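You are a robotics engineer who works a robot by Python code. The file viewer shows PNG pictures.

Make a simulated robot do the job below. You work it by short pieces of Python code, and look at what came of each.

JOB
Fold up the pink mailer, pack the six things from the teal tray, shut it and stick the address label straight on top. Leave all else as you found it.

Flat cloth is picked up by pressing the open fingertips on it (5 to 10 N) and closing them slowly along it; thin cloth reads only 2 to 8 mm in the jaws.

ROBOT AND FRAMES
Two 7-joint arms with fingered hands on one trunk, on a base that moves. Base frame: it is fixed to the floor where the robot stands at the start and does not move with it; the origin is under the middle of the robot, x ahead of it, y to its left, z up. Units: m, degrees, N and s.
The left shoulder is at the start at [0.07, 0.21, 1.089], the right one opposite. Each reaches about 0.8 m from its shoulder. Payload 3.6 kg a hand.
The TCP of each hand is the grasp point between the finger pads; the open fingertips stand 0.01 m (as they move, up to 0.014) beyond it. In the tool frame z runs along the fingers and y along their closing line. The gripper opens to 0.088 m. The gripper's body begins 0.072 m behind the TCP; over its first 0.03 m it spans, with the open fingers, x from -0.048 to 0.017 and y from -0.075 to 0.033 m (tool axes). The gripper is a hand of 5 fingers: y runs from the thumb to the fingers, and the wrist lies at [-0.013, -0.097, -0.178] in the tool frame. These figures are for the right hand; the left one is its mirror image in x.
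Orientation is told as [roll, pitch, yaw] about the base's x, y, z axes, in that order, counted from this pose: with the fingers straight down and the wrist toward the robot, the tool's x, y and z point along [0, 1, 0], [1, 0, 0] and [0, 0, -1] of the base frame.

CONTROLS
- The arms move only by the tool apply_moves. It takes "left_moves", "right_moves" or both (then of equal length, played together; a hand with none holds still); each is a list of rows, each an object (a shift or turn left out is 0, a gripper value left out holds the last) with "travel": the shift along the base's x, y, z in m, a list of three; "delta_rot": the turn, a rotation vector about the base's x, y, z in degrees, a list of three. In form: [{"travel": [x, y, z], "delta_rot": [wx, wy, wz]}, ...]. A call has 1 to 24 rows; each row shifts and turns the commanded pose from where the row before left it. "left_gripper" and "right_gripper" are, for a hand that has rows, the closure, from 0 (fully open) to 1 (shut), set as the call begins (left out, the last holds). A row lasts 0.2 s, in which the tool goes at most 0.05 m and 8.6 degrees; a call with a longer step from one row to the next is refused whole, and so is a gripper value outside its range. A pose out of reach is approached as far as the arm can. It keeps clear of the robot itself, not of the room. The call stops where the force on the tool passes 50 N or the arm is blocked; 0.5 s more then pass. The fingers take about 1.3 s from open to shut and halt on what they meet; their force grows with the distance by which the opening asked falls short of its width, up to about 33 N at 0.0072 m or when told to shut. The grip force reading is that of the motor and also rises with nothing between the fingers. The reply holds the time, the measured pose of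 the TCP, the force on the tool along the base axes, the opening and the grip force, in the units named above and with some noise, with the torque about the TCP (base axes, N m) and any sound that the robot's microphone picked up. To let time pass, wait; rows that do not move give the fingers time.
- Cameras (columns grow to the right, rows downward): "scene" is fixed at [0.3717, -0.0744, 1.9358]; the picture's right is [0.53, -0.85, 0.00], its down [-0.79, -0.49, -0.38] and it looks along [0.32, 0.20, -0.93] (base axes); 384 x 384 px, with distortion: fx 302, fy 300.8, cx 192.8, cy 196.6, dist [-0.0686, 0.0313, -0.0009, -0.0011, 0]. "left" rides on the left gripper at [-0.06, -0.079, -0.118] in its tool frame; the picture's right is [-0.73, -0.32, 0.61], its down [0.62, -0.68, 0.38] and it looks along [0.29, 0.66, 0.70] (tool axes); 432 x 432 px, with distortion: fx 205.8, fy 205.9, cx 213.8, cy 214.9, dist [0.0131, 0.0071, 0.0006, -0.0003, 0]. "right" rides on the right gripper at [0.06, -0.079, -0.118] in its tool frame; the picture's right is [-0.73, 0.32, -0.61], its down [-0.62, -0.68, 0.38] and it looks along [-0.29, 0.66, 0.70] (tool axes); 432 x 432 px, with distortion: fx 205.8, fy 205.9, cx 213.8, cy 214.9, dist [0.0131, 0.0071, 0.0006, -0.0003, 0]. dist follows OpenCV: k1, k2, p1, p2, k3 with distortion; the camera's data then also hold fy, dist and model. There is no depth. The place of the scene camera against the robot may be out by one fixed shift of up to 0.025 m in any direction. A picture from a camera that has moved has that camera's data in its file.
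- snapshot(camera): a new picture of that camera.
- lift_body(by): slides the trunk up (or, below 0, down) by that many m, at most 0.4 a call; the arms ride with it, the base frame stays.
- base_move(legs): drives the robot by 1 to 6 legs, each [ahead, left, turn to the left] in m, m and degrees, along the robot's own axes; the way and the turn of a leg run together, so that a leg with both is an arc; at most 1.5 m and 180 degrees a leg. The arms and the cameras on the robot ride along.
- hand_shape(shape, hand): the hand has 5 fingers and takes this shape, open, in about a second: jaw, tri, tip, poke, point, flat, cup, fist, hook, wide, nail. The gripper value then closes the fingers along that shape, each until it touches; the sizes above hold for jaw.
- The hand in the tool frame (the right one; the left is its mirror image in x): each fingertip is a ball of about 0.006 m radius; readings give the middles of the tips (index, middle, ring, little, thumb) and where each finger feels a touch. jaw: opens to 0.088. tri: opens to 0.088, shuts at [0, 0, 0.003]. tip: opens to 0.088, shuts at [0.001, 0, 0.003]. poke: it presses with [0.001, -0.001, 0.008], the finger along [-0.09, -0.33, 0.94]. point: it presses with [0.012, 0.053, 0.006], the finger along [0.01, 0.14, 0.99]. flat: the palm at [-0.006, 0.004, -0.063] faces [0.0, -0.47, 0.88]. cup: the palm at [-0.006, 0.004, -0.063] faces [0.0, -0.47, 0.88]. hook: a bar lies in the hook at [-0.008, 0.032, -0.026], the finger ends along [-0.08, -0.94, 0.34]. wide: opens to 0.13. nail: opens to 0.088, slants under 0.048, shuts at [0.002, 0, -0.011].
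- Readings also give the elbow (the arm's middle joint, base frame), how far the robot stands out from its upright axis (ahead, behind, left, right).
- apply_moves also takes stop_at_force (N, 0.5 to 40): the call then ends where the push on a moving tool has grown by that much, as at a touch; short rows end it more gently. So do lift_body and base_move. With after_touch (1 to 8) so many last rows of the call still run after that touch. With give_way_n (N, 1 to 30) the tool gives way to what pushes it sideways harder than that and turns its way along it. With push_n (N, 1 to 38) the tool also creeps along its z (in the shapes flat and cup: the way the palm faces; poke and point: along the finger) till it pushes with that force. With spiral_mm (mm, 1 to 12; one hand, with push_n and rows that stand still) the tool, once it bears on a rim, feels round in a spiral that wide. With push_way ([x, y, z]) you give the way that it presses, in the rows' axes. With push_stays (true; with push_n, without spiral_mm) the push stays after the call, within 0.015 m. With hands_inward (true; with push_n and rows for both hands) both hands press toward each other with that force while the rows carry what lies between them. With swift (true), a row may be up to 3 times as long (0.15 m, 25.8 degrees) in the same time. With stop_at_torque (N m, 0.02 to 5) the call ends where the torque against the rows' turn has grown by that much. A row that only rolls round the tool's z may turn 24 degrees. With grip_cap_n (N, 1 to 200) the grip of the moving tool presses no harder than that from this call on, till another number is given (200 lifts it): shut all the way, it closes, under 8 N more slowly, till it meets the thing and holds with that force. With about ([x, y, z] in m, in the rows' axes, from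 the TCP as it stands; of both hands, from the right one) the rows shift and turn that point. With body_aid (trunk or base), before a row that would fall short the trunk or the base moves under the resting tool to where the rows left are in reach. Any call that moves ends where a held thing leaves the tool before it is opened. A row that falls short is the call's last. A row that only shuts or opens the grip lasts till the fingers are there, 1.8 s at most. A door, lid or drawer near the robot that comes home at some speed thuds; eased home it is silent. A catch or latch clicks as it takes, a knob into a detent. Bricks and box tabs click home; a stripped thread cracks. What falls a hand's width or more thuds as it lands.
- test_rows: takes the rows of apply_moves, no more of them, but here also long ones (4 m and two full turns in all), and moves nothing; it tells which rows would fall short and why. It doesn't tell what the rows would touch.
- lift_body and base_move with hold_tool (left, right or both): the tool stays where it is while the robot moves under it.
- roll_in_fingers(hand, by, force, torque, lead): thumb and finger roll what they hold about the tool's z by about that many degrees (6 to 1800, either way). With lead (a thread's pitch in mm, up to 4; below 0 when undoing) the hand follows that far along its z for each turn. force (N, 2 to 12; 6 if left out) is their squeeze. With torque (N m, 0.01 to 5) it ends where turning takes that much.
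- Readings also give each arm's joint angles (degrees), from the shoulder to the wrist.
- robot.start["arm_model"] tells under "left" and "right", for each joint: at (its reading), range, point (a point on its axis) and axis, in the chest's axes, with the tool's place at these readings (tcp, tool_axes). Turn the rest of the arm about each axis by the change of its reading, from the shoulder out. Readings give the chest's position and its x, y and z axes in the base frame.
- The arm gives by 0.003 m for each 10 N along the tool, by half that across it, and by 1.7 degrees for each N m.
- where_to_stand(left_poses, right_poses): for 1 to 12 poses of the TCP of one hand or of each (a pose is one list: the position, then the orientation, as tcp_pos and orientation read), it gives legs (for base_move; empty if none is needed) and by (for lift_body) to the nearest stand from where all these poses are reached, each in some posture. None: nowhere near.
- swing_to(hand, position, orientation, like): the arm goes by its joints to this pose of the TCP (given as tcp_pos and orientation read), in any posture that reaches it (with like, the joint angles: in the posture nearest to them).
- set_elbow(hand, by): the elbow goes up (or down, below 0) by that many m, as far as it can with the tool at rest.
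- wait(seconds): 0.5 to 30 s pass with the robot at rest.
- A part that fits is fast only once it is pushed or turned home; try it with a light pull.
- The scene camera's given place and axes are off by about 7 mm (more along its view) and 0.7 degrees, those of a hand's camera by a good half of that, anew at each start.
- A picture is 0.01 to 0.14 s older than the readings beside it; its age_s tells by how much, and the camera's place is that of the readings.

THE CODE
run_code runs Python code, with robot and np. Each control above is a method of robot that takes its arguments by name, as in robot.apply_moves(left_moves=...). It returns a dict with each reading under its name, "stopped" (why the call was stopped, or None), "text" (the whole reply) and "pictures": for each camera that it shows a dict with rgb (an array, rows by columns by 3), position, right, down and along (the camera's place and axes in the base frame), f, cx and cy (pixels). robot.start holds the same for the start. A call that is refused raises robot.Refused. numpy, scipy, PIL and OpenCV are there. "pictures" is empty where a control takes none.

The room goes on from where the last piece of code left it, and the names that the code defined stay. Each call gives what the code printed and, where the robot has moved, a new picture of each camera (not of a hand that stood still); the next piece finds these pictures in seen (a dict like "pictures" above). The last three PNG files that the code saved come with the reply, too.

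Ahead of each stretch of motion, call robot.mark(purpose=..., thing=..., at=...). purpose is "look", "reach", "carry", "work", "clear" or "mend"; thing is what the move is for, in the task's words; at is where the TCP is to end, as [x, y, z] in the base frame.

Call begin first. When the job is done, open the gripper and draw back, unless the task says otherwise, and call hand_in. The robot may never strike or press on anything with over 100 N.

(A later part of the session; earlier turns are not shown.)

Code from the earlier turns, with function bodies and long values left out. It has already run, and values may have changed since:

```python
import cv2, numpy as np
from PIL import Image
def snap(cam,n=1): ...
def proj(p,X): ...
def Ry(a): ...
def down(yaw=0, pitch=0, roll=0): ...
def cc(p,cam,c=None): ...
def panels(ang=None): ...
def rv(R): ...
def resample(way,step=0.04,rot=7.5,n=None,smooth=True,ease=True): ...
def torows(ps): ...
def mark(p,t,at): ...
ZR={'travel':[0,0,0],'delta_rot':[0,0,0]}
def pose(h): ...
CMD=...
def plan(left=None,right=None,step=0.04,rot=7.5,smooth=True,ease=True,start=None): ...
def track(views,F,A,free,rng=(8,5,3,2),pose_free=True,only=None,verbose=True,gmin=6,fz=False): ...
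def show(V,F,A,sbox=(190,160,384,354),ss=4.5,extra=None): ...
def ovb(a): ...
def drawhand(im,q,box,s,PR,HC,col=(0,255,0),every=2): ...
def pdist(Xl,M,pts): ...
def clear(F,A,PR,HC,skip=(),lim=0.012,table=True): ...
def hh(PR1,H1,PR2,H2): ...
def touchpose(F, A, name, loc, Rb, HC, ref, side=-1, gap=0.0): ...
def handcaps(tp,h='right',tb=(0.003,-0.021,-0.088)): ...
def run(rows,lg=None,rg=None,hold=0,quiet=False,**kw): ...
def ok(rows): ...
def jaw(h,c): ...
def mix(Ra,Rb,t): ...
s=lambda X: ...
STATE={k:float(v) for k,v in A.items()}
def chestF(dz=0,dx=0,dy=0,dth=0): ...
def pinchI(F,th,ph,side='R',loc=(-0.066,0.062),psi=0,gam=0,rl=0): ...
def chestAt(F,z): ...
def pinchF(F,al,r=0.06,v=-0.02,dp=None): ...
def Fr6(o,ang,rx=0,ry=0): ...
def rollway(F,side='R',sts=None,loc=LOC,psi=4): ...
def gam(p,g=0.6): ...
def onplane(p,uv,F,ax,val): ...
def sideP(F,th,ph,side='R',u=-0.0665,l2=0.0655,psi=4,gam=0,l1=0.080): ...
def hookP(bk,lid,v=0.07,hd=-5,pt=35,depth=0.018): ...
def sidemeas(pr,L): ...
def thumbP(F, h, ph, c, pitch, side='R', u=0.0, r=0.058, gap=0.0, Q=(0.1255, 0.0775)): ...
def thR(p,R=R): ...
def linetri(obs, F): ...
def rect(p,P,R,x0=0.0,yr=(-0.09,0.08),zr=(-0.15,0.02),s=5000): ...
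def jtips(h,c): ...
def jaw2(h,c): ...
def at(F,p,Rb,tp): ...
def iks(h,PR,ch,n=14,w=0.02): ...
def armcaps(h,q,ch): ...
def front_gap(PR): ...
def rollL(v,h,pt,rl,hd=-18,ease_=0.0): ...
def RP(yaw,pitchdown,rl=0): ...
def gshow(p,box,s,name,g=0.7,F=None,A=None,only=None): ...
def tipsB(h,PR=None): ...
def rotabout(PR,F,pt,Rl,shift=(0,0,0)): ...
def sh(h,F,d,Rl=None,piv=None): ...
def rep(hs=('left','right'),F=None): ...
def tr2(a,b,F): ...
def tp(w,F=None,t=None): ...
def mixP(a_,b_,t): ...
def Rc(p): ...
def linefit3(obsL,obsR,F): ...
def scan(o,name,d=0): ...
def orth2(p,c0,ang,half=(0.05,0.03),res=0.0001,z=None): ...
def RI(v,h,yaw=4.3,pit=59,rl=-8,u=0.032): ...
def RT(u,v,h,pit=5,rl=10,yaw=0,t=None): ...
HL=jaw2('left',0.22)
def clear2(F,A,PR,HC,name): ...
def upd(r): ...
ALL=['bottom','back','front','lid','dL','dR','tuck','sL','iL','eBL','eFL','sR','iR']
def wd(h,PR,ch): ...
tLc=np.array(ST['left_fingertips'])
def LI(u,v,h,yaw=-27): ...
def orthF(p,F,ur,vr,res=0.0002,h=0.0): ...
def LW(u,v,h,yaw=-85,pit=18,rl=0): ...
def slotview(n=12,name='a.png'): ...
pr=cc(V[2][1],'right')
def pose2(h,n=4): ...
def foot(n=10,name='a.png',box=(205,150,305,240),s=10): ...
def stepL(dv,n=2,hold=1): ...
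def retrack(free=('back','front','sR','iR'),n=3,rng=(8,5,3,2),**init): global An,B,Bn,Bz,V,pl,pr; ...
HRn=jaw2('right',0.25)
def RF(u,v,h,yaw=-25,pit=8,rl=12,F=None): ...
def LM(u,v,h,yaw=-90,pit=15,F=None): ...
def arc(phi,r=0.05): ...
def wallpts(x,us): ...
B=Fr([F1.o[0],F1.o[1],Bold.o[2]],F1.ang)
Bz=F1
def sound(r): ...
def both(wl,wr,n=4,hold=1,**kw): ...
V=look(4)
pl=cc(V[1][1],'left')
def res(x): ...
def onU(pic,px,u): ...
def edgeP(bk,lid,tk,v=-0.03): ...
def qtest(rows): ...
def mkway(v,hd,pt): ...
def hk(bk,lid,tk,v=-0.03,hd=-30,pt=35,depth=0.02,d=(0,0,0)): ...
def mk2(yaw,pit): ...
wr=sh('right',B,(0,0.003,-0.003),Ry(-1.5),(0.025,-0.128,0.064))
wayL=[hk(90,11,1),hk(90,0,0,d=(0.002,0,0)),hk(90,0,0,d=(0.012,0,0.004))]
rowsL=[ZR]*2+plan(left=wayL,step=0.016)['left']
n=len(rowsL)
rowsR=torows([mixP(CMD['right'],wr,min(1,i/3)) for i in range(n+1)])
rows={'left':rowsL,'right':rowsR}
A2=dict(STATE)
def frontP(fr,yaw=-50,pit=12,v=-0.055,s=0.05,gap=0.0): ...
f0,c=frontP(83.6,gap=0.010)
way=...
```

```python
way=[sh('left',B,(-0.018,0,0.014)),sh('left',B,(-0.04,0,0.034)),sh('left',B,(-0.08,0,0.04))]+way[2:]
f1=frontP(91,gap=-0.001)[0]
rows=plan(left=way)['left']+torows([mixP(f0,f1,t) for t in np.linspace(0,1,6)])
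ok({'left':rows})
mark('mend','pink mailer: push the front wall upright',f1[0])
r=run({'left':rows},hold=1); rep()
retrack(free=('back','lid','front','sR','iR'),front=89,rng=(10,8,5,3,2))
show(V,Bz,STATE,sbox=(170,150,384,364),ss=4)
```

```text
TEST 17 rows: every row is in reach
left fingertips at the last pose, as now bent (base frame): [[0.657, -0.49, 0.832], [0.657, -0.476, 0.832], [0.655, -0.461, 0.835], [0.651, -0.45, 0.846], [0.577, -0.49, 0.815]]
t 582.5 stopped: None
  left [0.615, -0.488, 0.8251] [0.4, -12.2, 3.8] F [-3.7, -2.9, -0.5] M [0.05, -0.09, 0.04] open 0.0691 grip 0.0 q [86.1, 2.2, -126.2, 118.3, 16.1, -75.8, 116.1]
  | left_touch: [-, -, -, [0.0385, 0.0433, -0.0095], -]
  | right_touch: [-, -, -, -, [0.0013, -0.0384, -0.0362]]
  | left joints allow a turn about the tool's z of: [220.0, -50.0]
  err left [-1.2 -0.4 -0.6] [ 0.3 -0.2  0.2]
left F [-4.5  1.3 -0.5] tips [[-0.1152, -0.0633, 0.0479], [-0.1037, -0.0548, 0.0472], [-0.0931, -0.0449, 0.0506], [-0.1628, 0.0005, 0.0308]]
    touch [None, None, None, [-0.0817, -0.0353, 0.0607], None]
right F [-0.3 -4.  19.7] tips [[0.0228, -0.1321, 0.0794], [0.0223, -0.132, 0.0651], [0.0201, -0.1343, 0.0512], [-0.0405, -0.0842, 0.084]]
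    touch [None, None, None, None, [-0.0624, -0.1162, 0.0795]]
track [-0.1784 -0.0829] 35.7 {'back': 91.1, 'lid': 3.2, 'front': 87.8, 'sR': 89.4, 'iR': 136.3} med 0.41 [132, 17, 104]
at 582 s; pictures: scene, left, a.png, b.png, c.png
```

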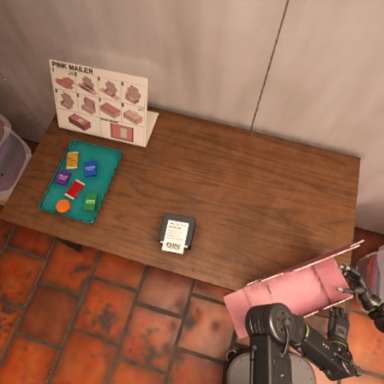

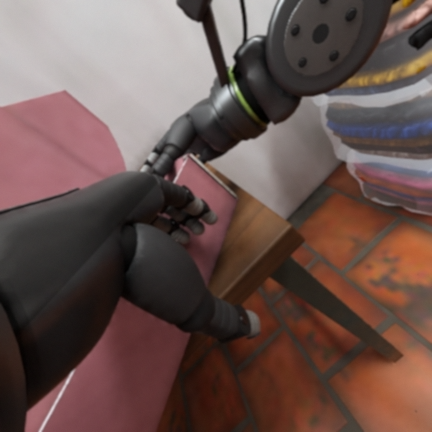

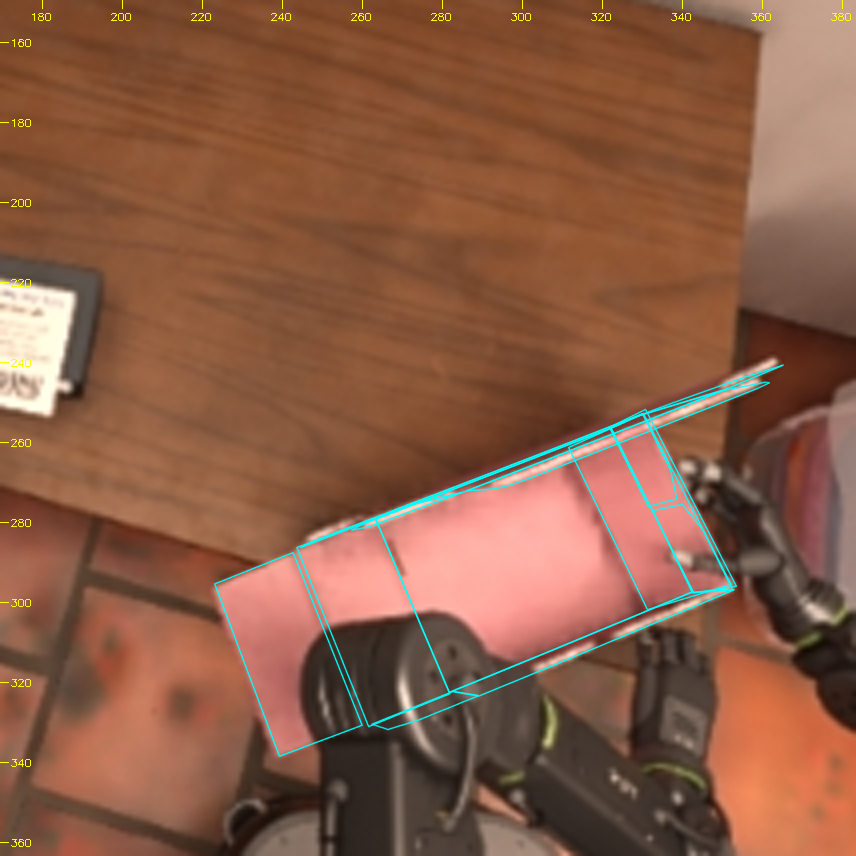

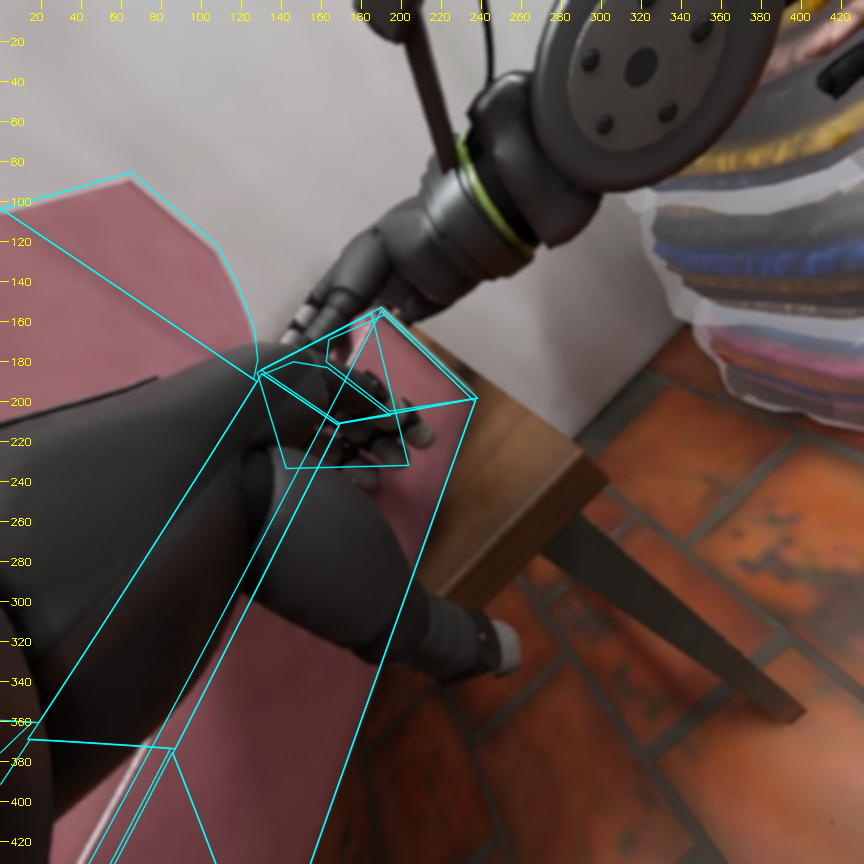

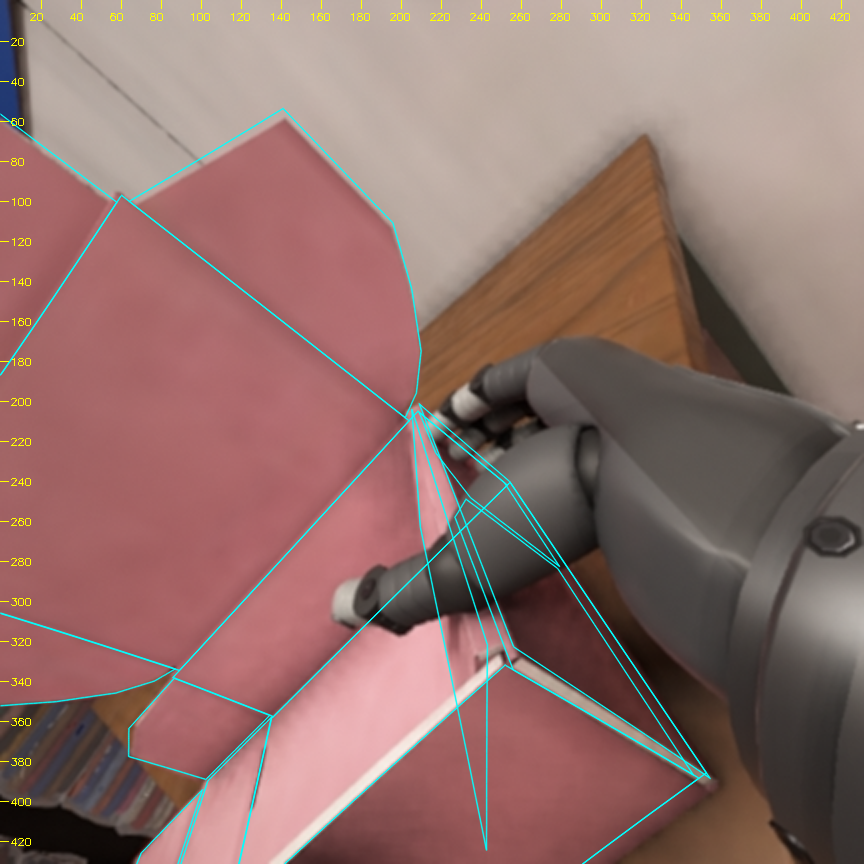

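```python
def zoom(cam,box,s=12,name='a.png',n=12,mx=230):
    q=cc(snap(cam,n),cam); x0,y0,x1,y1=box
    c_=255*(q['rgbf'][y0:y1,x0:x1]/mx).clip(0,1)**0.8
    Image.fromarray(cv2.resize(c_,None,fx=s,fy=s,interpolation=cv2.INTER_CUBIC).clip(0,255).astype(np.uint8)).save(name); return q
q=zoom('right',(215,295,285,365))
p=zoom('left',(160,135,230,205),name='b.png')
rep()
```

```text
left F [-4.6  1.1 -0.5] tips [[-0.1148, -0.0659, 0.0479], [-0.1036, -0.0571, 0.0472], [-0.0932, -0.0468, 0.0506], [-0.1643, -0.0036, 0.0308]]
    touch [None, None, None, [-0.0822, -0.0369, 0.0607], None]
right F [-0.1 -4.  19.7] tips [[0.0252, -0.1305, 0.0794], [0.0247, -0.1305, 0.0651], [0.0226, -0.1329, 0.0512], [-0.0395, -0.0846, 0.084]]
    touch [None, None, None, None, [-0.0604, -0.1172, 0.0795]]
at 582 s; pictures: a.png, b.png
```

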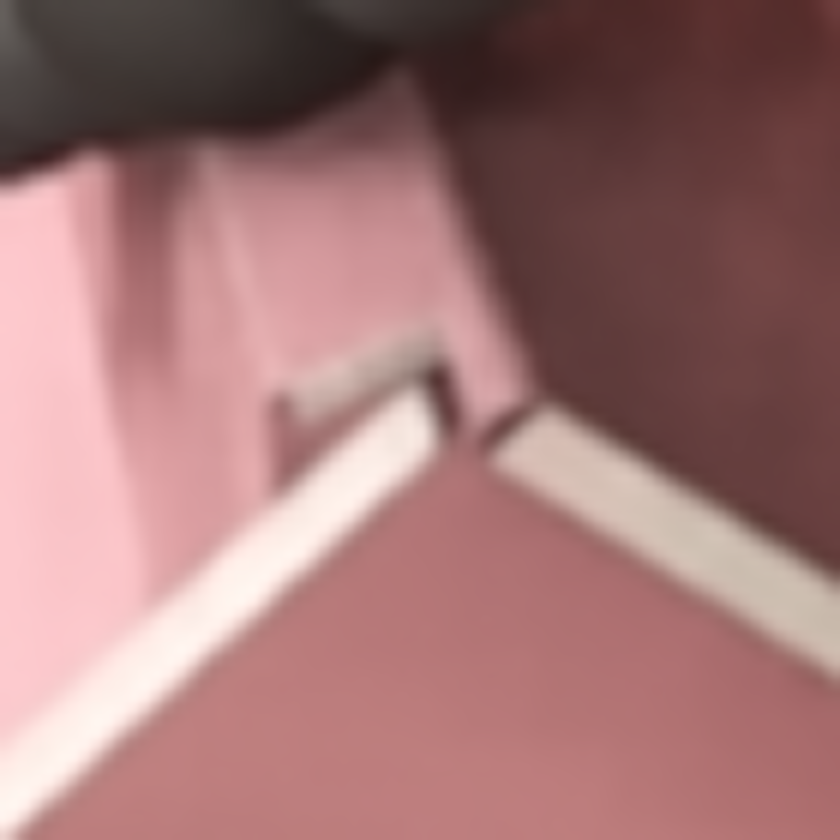

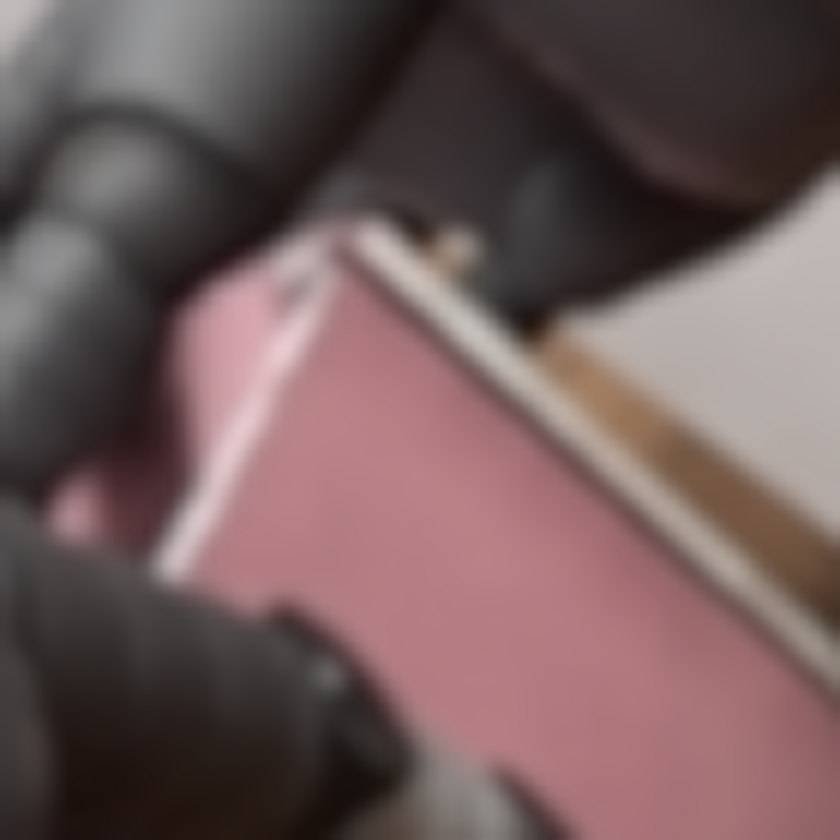

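```python
STATE.update(front=90,back=91,lid=3.5,tuck=1,sR=90)
def LA(a,r=0.049,u=0.008,yaw=-88,pit=13,off=0.0):
    v_,h_=arc(a,r); a_=np.radians(a); return LM(u,v_+0.002+off*np.cos(a_),h_-0.002+off*np.sin(a_),yaw,pit)
way=[sh('left',B,(-0.012,0,0.008)),at(B,(-0.108,-0.05,0.115),down(-60,13,0),tLc[1]),at(B,(-0.05,-0.035,0.135),down(-75,13,0),tLc[1]),at(B,(0.004,-0.052,0.095),down(-86,13,0),tLc[1]),LA(44,off=0.008)]
arcw=[LA(a) for a in (44,35,26,17,9)]
for w in resample([CMD['left']]+way,0.025,7): print(tp(w,B,tLc)[1].round(3),clear(Bz,STATE,w,HL,lim=0.015),hh(w,HL,pose('right'),HRn))
for a,w in zip((44,35,26,17,9,0),arcw+[LA(0)]): print(a,tp(w,B,tLc)[[1,4]].round(3).tolist(),clear2(Bz,{**STATE,'iR':180-a},w,HL,'iR'),clear(Bz,STATE,w,HL,skip=('iR',),lim=0.012),hh(w,HL,pose('right'),HRn))
print(qtest(plan(left=way+arcw+[LA(0,off=-0.006)])))
```

```text
[-0.103 -0.057  0.047] {'front': (-2, 'f3')} (53, 'f2m', 't0')
[-0.113 -0.057  0.053] {'front': (8, 'f3')} (62, 'f2m', 't')
[-0.116 -0.057  0.075] {} (64, 'f2', 't')
[-0.113 -0.054  0.097] {} (66, 'f2', 't')
[-0.107 -0.049  0.117] {} (71, 'f2', 't0')
[-0.09  -0.043  0.127] {} (69, 'f2', 't0')
[-0.072 -0.038  0.132] {} (68, 'f1', 't0')
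[-0.052 -0.035  0.135] {} (66, 'f1', 't0')
[-0.032 -0.036  0.129] {} (59, 'f0', 't0')
[-0.015 -0.04   0.118] {} (48, 'f0', 't0')
[-0.    -0.047  0.103] {} (39, 'f0', 't0')
[ 0.007 -0.058  0.085] {} (30, 'f0', 't0')
[ 0.009 -0.071  0.065] {} (23, 'f0m', 't0')
[ 0.008 -0.077  0.056] {'iR': (9, 'f1')} (18, 'f0m', 't0')
44 [[0.008, -0.083, 0.05], [-0.004, -0.003, 0.033]] {'f0': 1, 'f1': 1, 'f2': 4} {} (16, 'f0m', 't0')
35 [[0.008, -0.088, 0.044], [-0.004, -0.008, 0.027]] {'f0': 1, 'f1': 0, 'f2': 3} {} (15, 'f0m', 't0')
26 [[0.008, -0.094, 0.039], [-0.004, -0.014, 0.022]] {'f0': 0, 'f1': 0, 'f1m': 6, 'f2': 2} {} (14, 'f0p', 't0')
17 [[0.008, -0.101, 0.035], [-0.004, -0.021, 0.018]] {'f0': 0, 'f0m': 5, 'f1': -1, 'f1m': 2, 'f2': 1, 'f2m': 7} {'eBR': (12, 'f1m')} (14, 'f0p', 't0')
9 [[0.008, -0.107, 0.033], [-0.004, -0.028, 0.016]] {'f0': -1, 'f0m': 2, 'f1': -2, 'f1m': -2, 'f2': 0, 'f2m': 3, 'f3': 7} {'bottom': (11, 't0'), 'eBR': (5, 'f1m'), 'eFR': (8, 'f1m'), 'sR': (8, 'f1m'), 'table': (11, 't0')} (14, 'f2m', 'f1')
0 [[0.008, -0.114, 0.031], [-0.004, -0.035, 0.014]] {'f0': -2, 'f0m': -2, 'f0p': 5, 'f1': -4, 'f1m': -6, 'f1p': 1, 'f2': -1, 'f2m': -2, 'f2p': 7, 'f3': 4, 'f3m': 6} {'bottom': (9, 't0'), 'eBR': (-2, 'f1m'), 'eFR': (1, 'f0m'), 'sR': (0, 'f1m'), 'table': (9, 't0')} (7, 'f2m', 'f1')
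every row is in reach
at 582 s; pictures: scene
```

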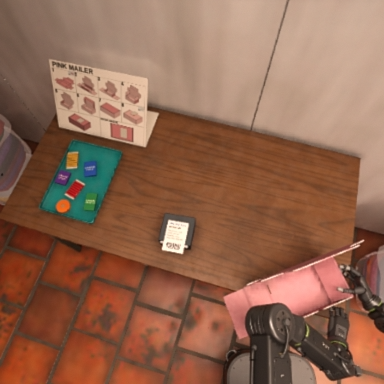

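```python
def LA(a,r=0.046,u=0.008,yaw=-88,pit=17,off=0.0):
    v_,h_=arc(a,r); a_=np.radians(a); return LM(u,v_+0.003+off*np.cos(a_),h_-0.002+off*np.sin(a_),yaw,pit)
way=way[:3]+[at(B,(0.004,-0.054,0.097),down(-86,16,0),tLc[1]),LA(44,off=0.008)]
arcw=[LA(a) for a in (44,35,26,17,9)]
rows=plan(left=way)['left']+torows([way[-1]]+arcw)
ok({'left':rows})
mark('work','pink mailer: roll the right inner wall shut',arcw[-1][0])
r=run({'left':rows},hold=1); rep()
retrack(free=('back','lid','front','sR','iR'),iR=170,rng=(8,5,3,2))
q=zoom('right',(215,295,285,365),name='b.png')
gshow(pl,(150,60,340,290),4,'a.png',g=0.8)
```

```text
TEST 14 rows: every row is in reach
left fingertips at the last pose, as now bent (base frame): [[0.755, -0.43, 0.82], [0.764, -0.419, 0.82], [0.772, -0.406, 0.823], [0.773, -0.395, 0.834], [0.695, -0.38, 0.796]]
t 586.1 stopped: None
  left [0.7243, -0.4024, 0.8143] [0.2, -17.7, -35.5] F [-5.1, 4.8, 3.2] M [-0.15, -0.27, 0.09] open 0.0674 grip 0.1 q [83.7, 17.8, -122.3, 87.6, 6.5, -5.6, 81.4]
  | left_touch: [-, [0.01, 0.0508, -0.0048], -, -, -]
  | right_touch: [-, [-0.0114, 0.0392, 0.0092], -, -, [-0.0011, -0.0376, -0.0432]]
  | left joints allow a turn about the tool's z of: [100.0, -190.0]
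  err left [-2.2 -0.1  1.9] [-0.3 -0.7  0.6]
left F [0.6 7.  3.2] tips [[-0.0072, -0.105, 0.0393], [0.0074, -0.102, 0.0371], [0.0216, -0.1036, 0.0419], [-0.0059, -0.0274, 0.0145]]
    touch [None, [0.0083, -0.1118, 0.0496], None, None, None]
right F [-0.4 -5.5 17.3] tips [[0.0265, -0.1297, 0.0788], [0.0268, -0.1306, 0.0639], [0.0237, -0.1321, 0.0507], [-0.0374, -0.0837, 0.0832]]
    touch [None, [0.0296, -0.1249, 0.0617], None, None, [-0.0627, -0.1222, 0.0768]]
track [-0.1785 -0.082 ] 35.5 {'back': 82.6, 'lid': 13.9, 'front': 86.1, 'sR': 89.1, 'iR': 168.4} med 0.36 [156, 30, 66]
at 586 s; pictures: scene, left, b.png, a.png
```

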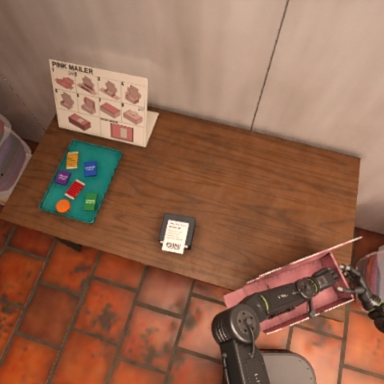

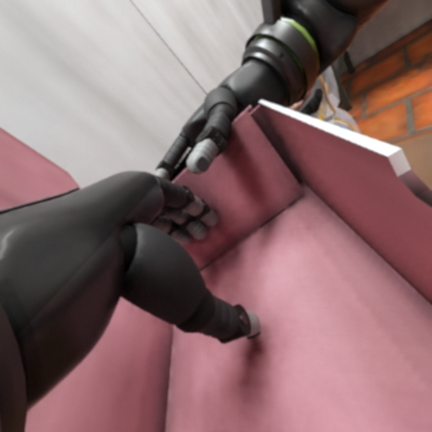

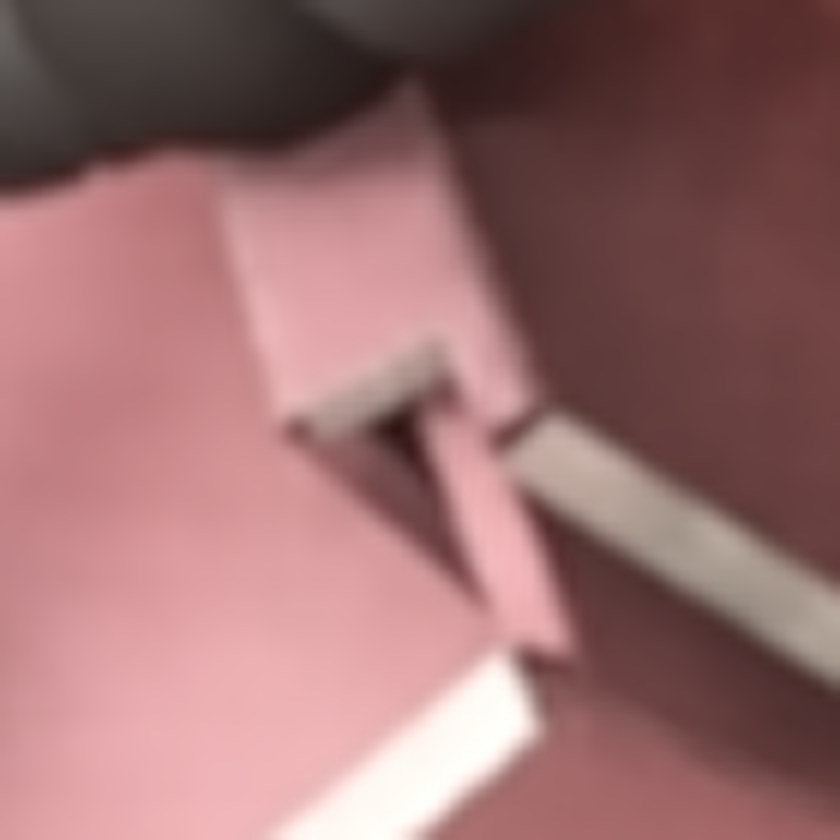

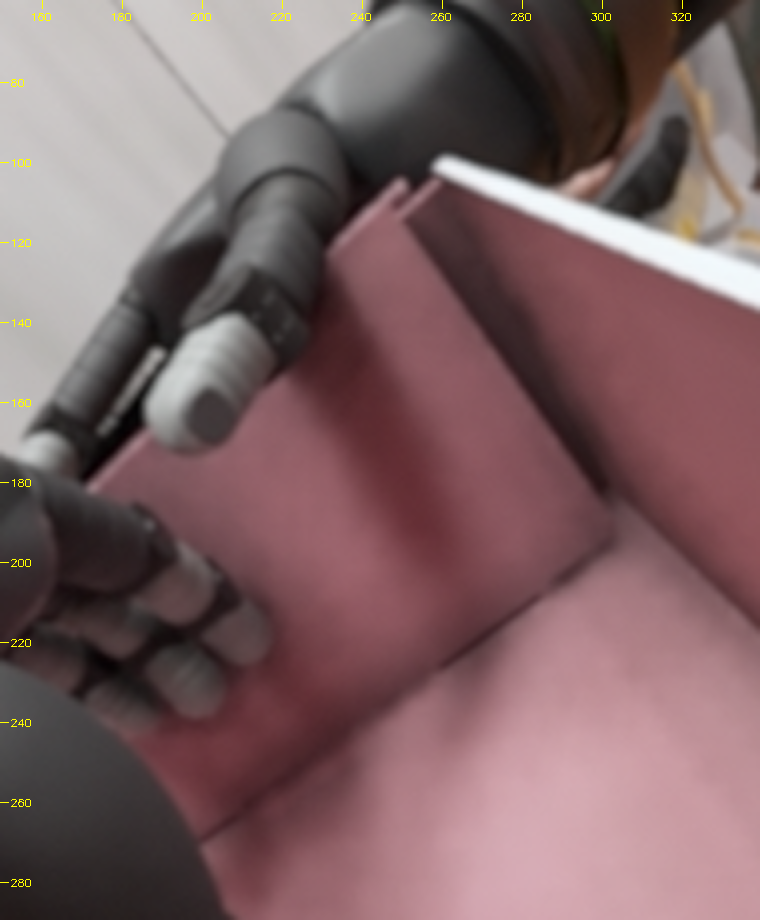

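```python
for bk,ld in ((91,4),(87,9)):
    F1,A1=track(V,Bz,{**STATE,'back':bk,'lid':ld,'front':85},['back','lid','front','sR','iR'],only=ALL,rng=(4,3,2))
show(V,Bz,{**STATE,'back':90,'lid':5,'front':85},sbox=(170,150,384,364),ss=4)
q=zoom('right',(170,170,240,240),name='a.png')
```

```text
track [-0.1781 -0.0821] 35.3 {'back': 92.1, 'lid': 1.7, 'front': 84.9, 'sR': 89.2, 'iR': 168.1} med 0.38 [137, 36, 61]
track [-0.1782 -0.0822] 35.4 {'back': 82.9, 'lid': 14.7, 'front': 84.9, 'sR': 89.4, 'iR': 168.0} med 0.36 [116, 32, 57]
at 586 s; pictures: b.png, c.png, a.png
```

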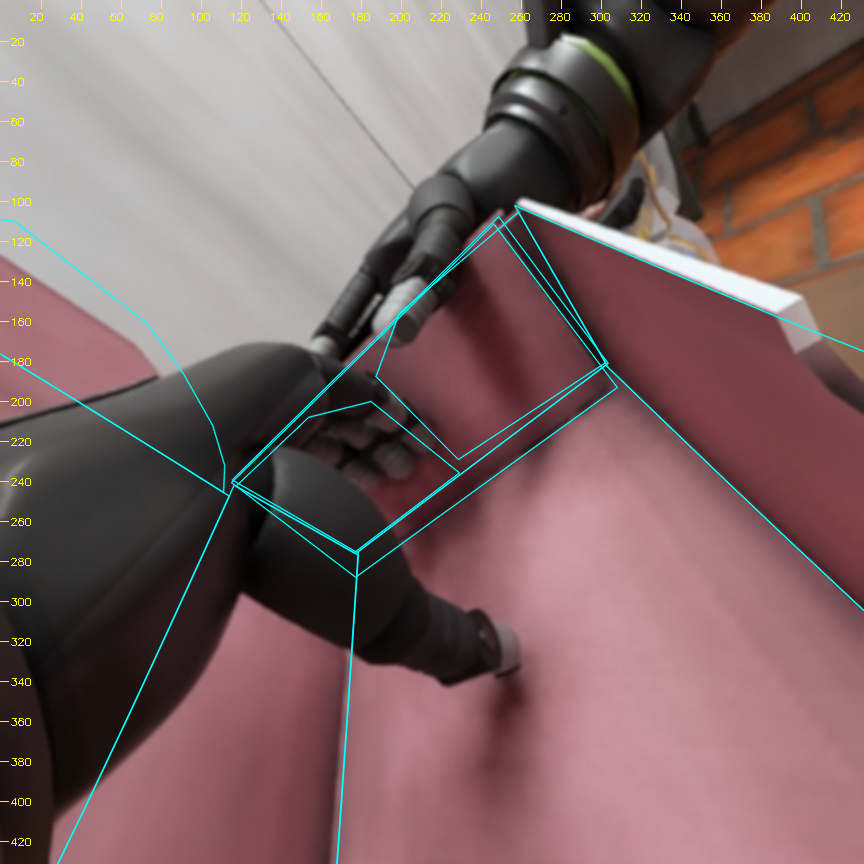

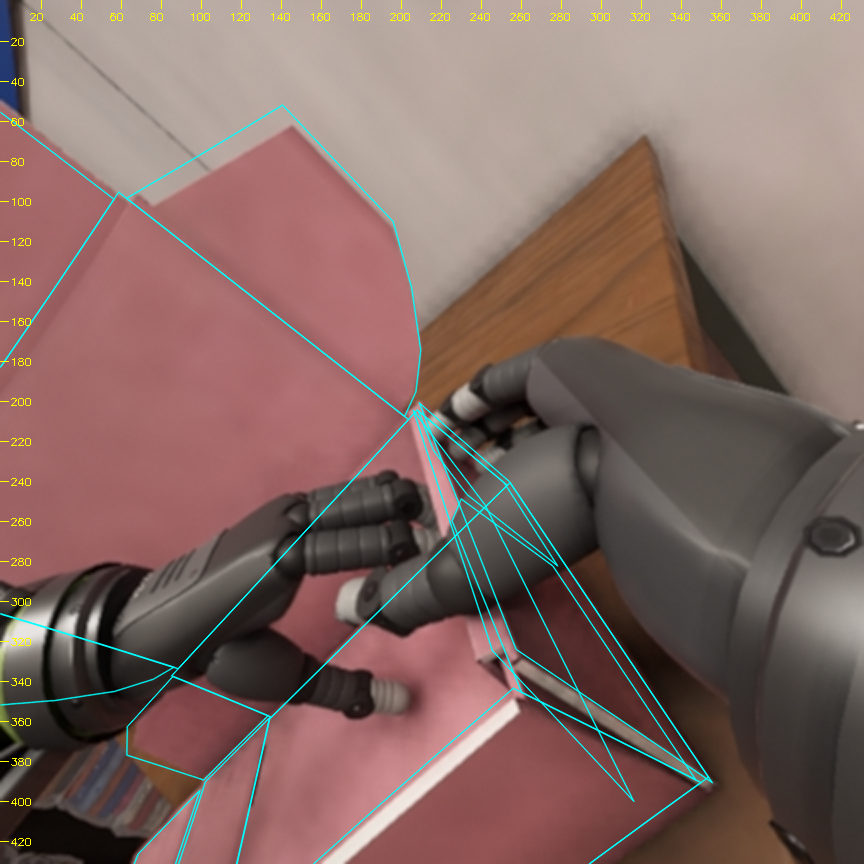

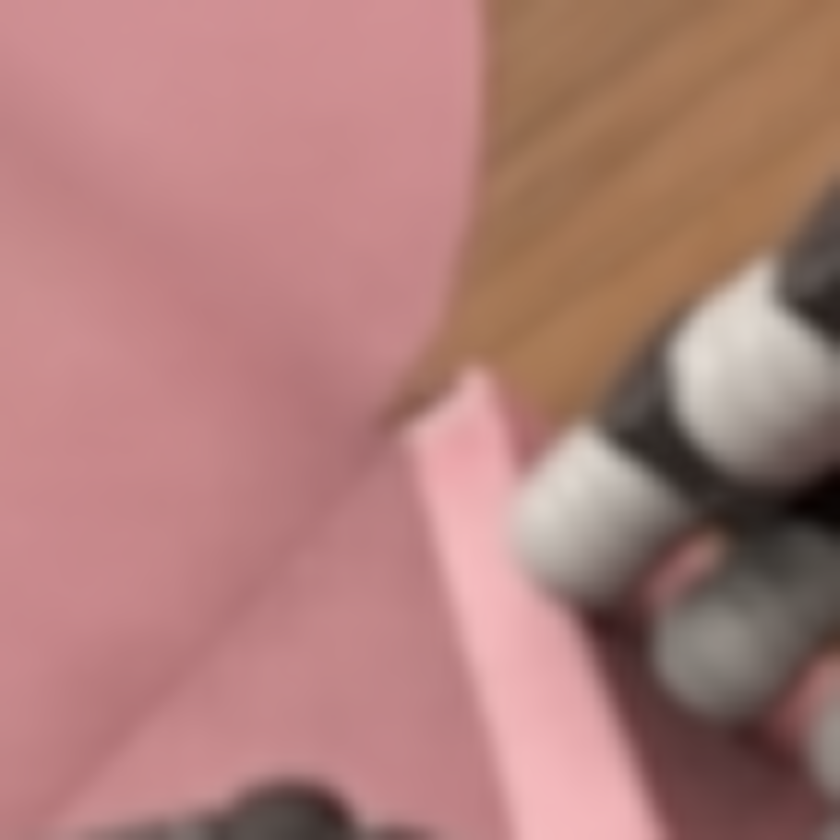

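```python
for bk in (84,87,90):
    F1,A1=track(V,Bz,{**STATE,'back':bk,'lid':3.2,'tuck':0,'front':85},['back','front','sR','iR'],only=ALL,rng=(6,4,3,2))
for bk,ld in ((85,3),(87,3),(90,0),(83,8)):
    P_=panels({**STATE,'back':bk,'lid':ld})
    print(bk,ld,proj(pr,Bz.p(P_['dR'][1][5])).round(1),proj(pr,Bz.p(P_['dR'][1][6])).round(1),proj(pr,Bz.p(P_['lid'][1][0])).round(1))
show(V,F1,A1,sbox=(170,150,384,364),ss=4)
```

```text
track [-0.178 -0.082] 35.5 {'back': 85.9, 'front': 84.7, 'sR': 89.9, 'iR': 168.4} med 0.44 [143, 36, 62]
track [-0.1781 -0.082 ] 35.4 {'back': 85.9, 'front': 84.7, 'sR': 89.7, 'iR': 168.4} med 0.45 [146, 36, 63]
track [-0.1781 -0.0822] 35.3 {'back': 90.0, 'front': 85.0, 'sR': 89.3, 'iR': 168.2} med 0.44 [132, 37, 54]
85 3 [145.5  61.3] [ 77.7 103. ] [203.4 207.5]
87 3 [143.8  58.2] [ 73.  101.4] [203.5 208.2]
90 0 [142.9  56.5] [ 70.6 100.6] [203.7 209.3]
83 8 [144.9  59.9] [ 75.  102.3] [203.4 206.9]
at 586 s; pictures: a.png, b.png, c.png
```

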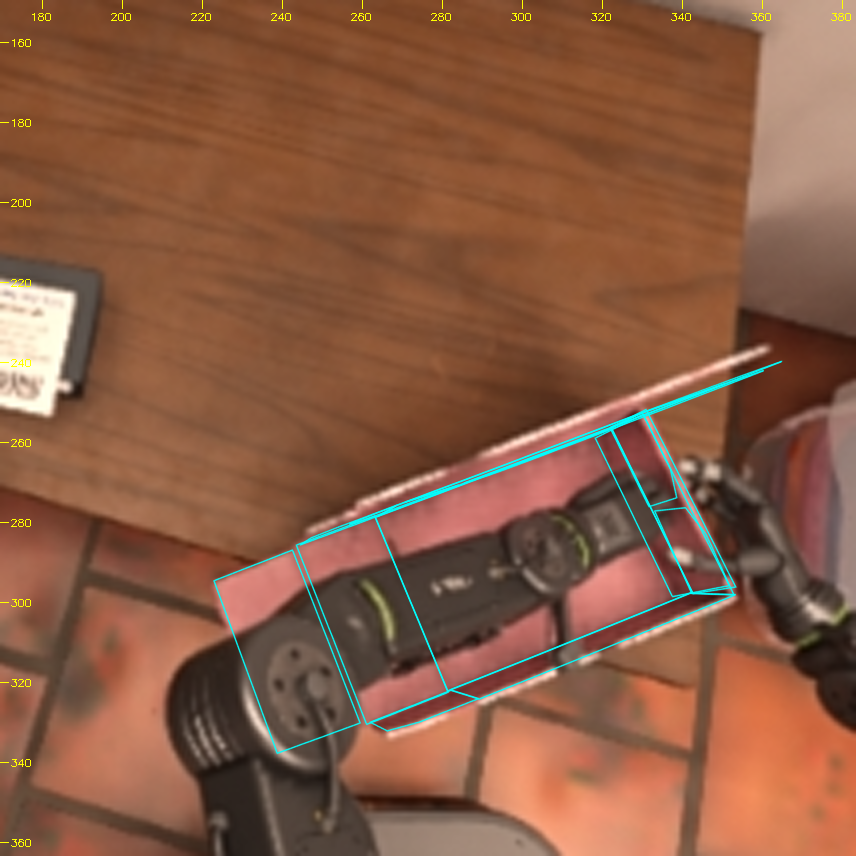

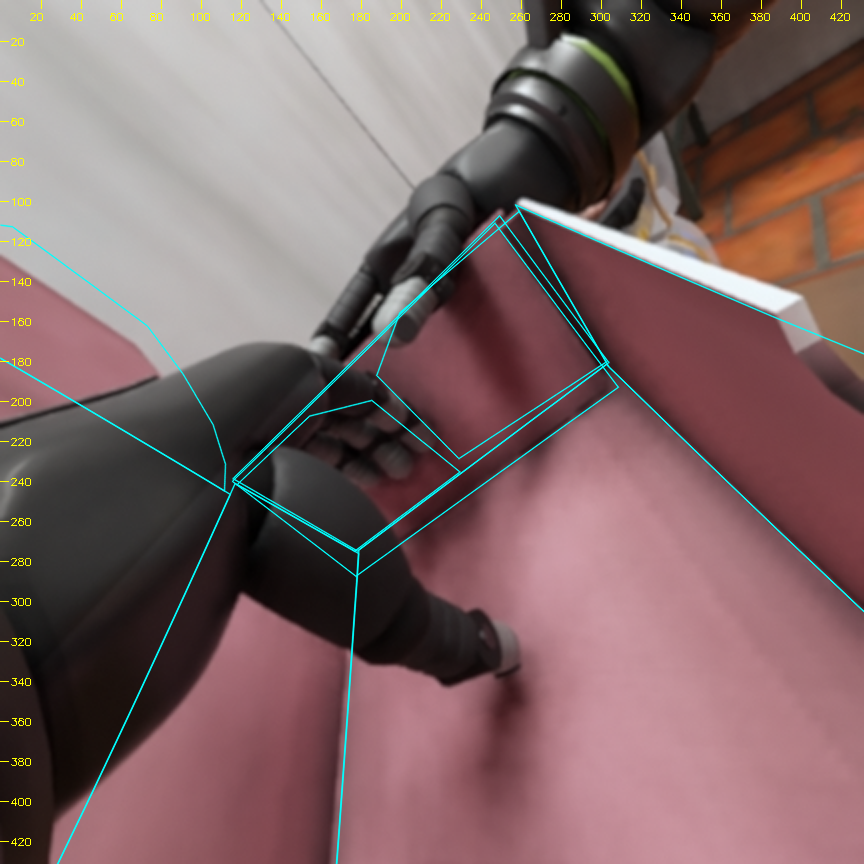

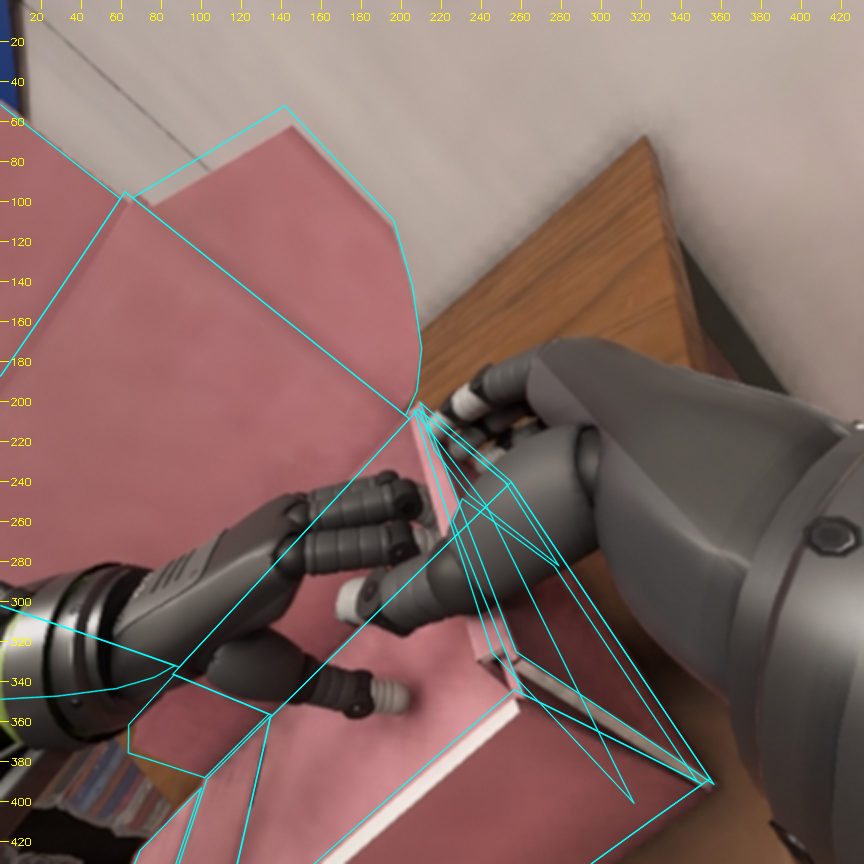

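```python
STATE.update(back=85.5,lid=3.2,tuck=0,front=85,sR=90,iR=168)
print(tp(CMD['left'],B,tLc).round(4))
wl=LM(0.008,-0.1135,0.034,-89,22)
wr=sh('right',B,(0,0.004,0.0015))
rowsL=[ZR]+torows([mixP(CMD['left'],wl,t) for t in np.linspace(0,1,5)])
rowsR=torows([mixP(CMD['right'],wr,t) for t in (0,.4,.6,.8,.9,1)])
rows={'left':rowsL,'right':rowsR}; ok(rows)
r=run(rows,hold=1,quiet=True); print(sound(r)); rep()
retrack(free=('back','front','sR','iR'),iR=175,rng=(5,3,2))
q=zoom('right',(215,295,285,365),name='b.png')
p=zoom('left',(215,160,315,260),s=9,name='a.png',mx=200)
```

```text
[[-0.0068 -0.1074  0.0354]
 [ 0.0078 -0.1071  0.0358]
 [ 0.0217 -0.1056  0.0399]
 [ 0.0339 -0.1012  0.0507]
 [-0.0049 -0.0292  0.0131]]
TEST 5 rows: every row is in reach
left fingertips at the last pose, as now bent (base frame): [[0.76, -0.433, 0.818], [0.766, -0.421, 0.817], [0.777, -0.41, 0.821], [0.78, -0.398, 0.833], [0.703, -0.384, 0.788]]
right fingertips at the last pose, as now bent (base frame): [[0.79, -0.417, 0.858], [0.791, -0.417, 0.844], [0.79, -0.421, 0.83], [0.793, -0.432, 0.817], [0.714, -0.438, 0.861]]
[]
left F [-2.2 18.8  7.4] tips [[-0.0059, -0.1059, 0.0357], [0.0081, -0.1045, 0.0354], [0.0229, -0.1052, 0.0405], [-0.0028, -0.0311, 0.0063]]
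    touch [[-0.0091, -0.1108, 0.0325], [0.0071, -0.1128, 0.0499], None, None, [-0.0054, -0.0279, -0.002]]
right F [ -1.  -15.7  15.2] tips [[0.0252, -0.1311, 0.0794], [0.0258, -0.132, 0.0638], [0.0224, -0.1336, 0.0513], [-0.0385, -0.0848, 0.0837]]
    touch [None, [0.0295, -0.1275, 0.0621], None, None, [-0.0638, -0.1219, 0.0774]]
track [-0.1758 -0.0815] 35.1 {'back': 85.8, 'front': 84.3, 'sR': 91.2, 'iR': 169.7} med 0.28 [140, 23, 52]
at 588 s; pictures: scene, left, b.png, a.png
```

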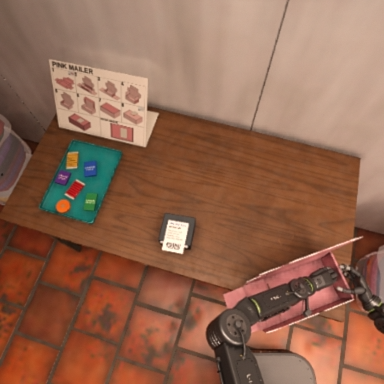

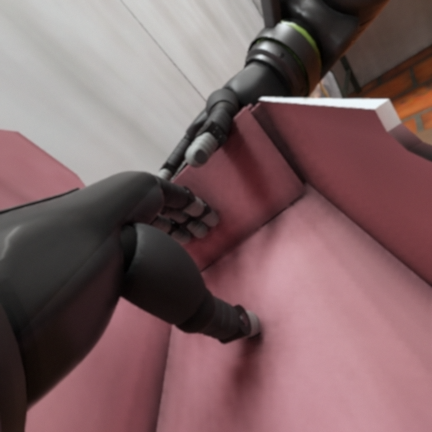

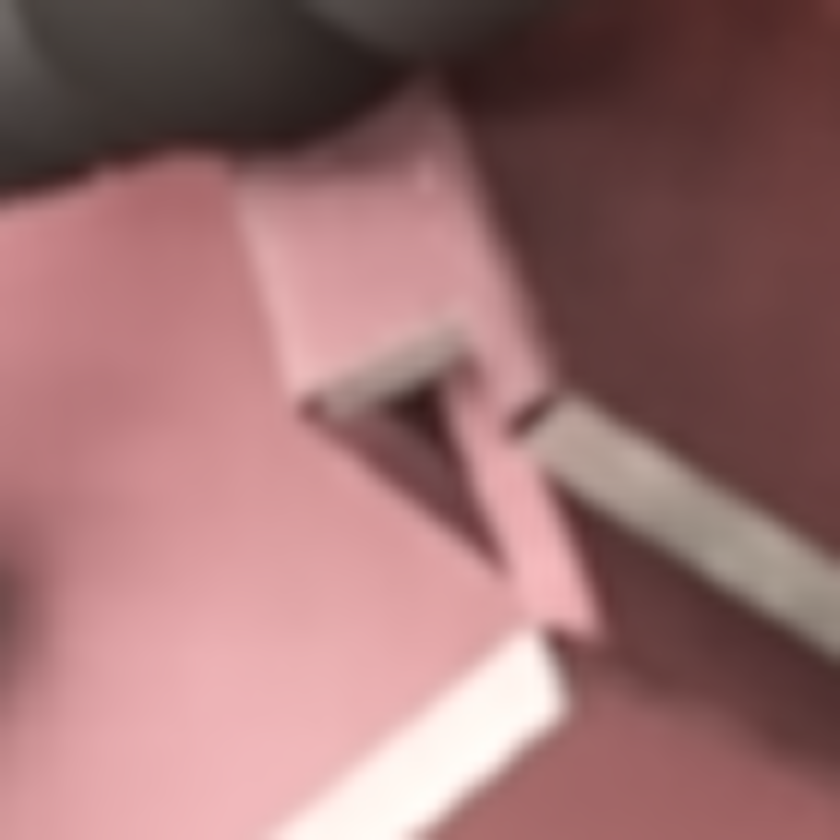

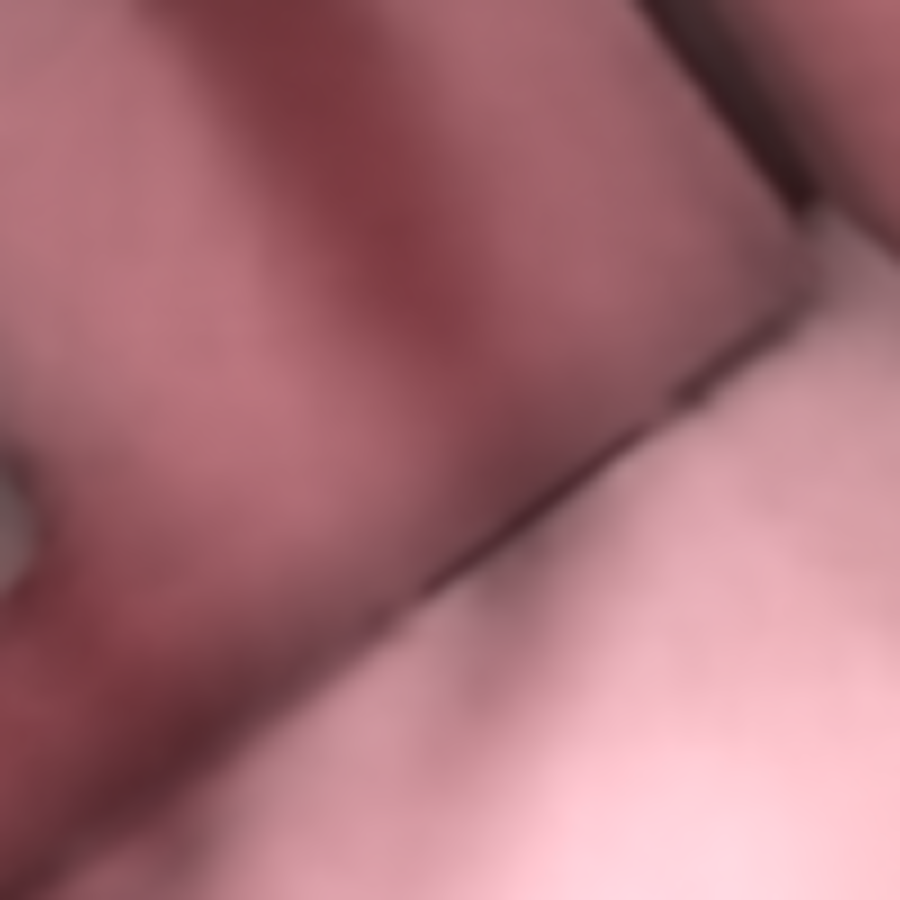

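```python
wl=sh('left',B,(0,-0.002,0.002))
wr=sh('right',B,(0,0.001,0.001),Ry(2.5),(0.029,-0.127,0.062))
r=both(wl,wr,n=3)
retrack(free=('back','front','sR','iR'),iR=175,rng=(5,3,2))
q=zoom('right',(215,295,285,365),name='b.png')
p=zoom('left',(215,160,315,260),s=9,name='a.png',mx=200)
```

```text
t 589.3 [] open 0.0659 0.0654
left F [-2.8 17.2  2.5] tips [[-0.0081, -0.1111, 0.0386], [0.0073, -0.1084, 0.037], [0.0204, -0.1097, 0.0408], [-0.0066, -0.0372, 0.0073]]
    touch [None, [0.0066, -0.1173, 0.0516], None, None, None]
right F [  1.  -15.5   9.9] tips [[0.0232, -0.1315, 0.0786], [0.0237, -0.1329, 0.0642], [0.0196, -0.1339, 0.0506], [-0.0411, -0.0864, 0.0817]]
    touch [[0.024, -0.1271, 0.0753], [0.0272, -0.1274, 0.0627], None, None, [-0.064, -0.1195, 0.0789]]
track [-0.1752 -0.0827] 34.7 {'back': 85.6, 'front': 85.5, 'sR': 92.4, 'iR': 178.3} med 0.28 [143, 16, 67]
at 589 s; pictures: scene, b.png, a.png
```

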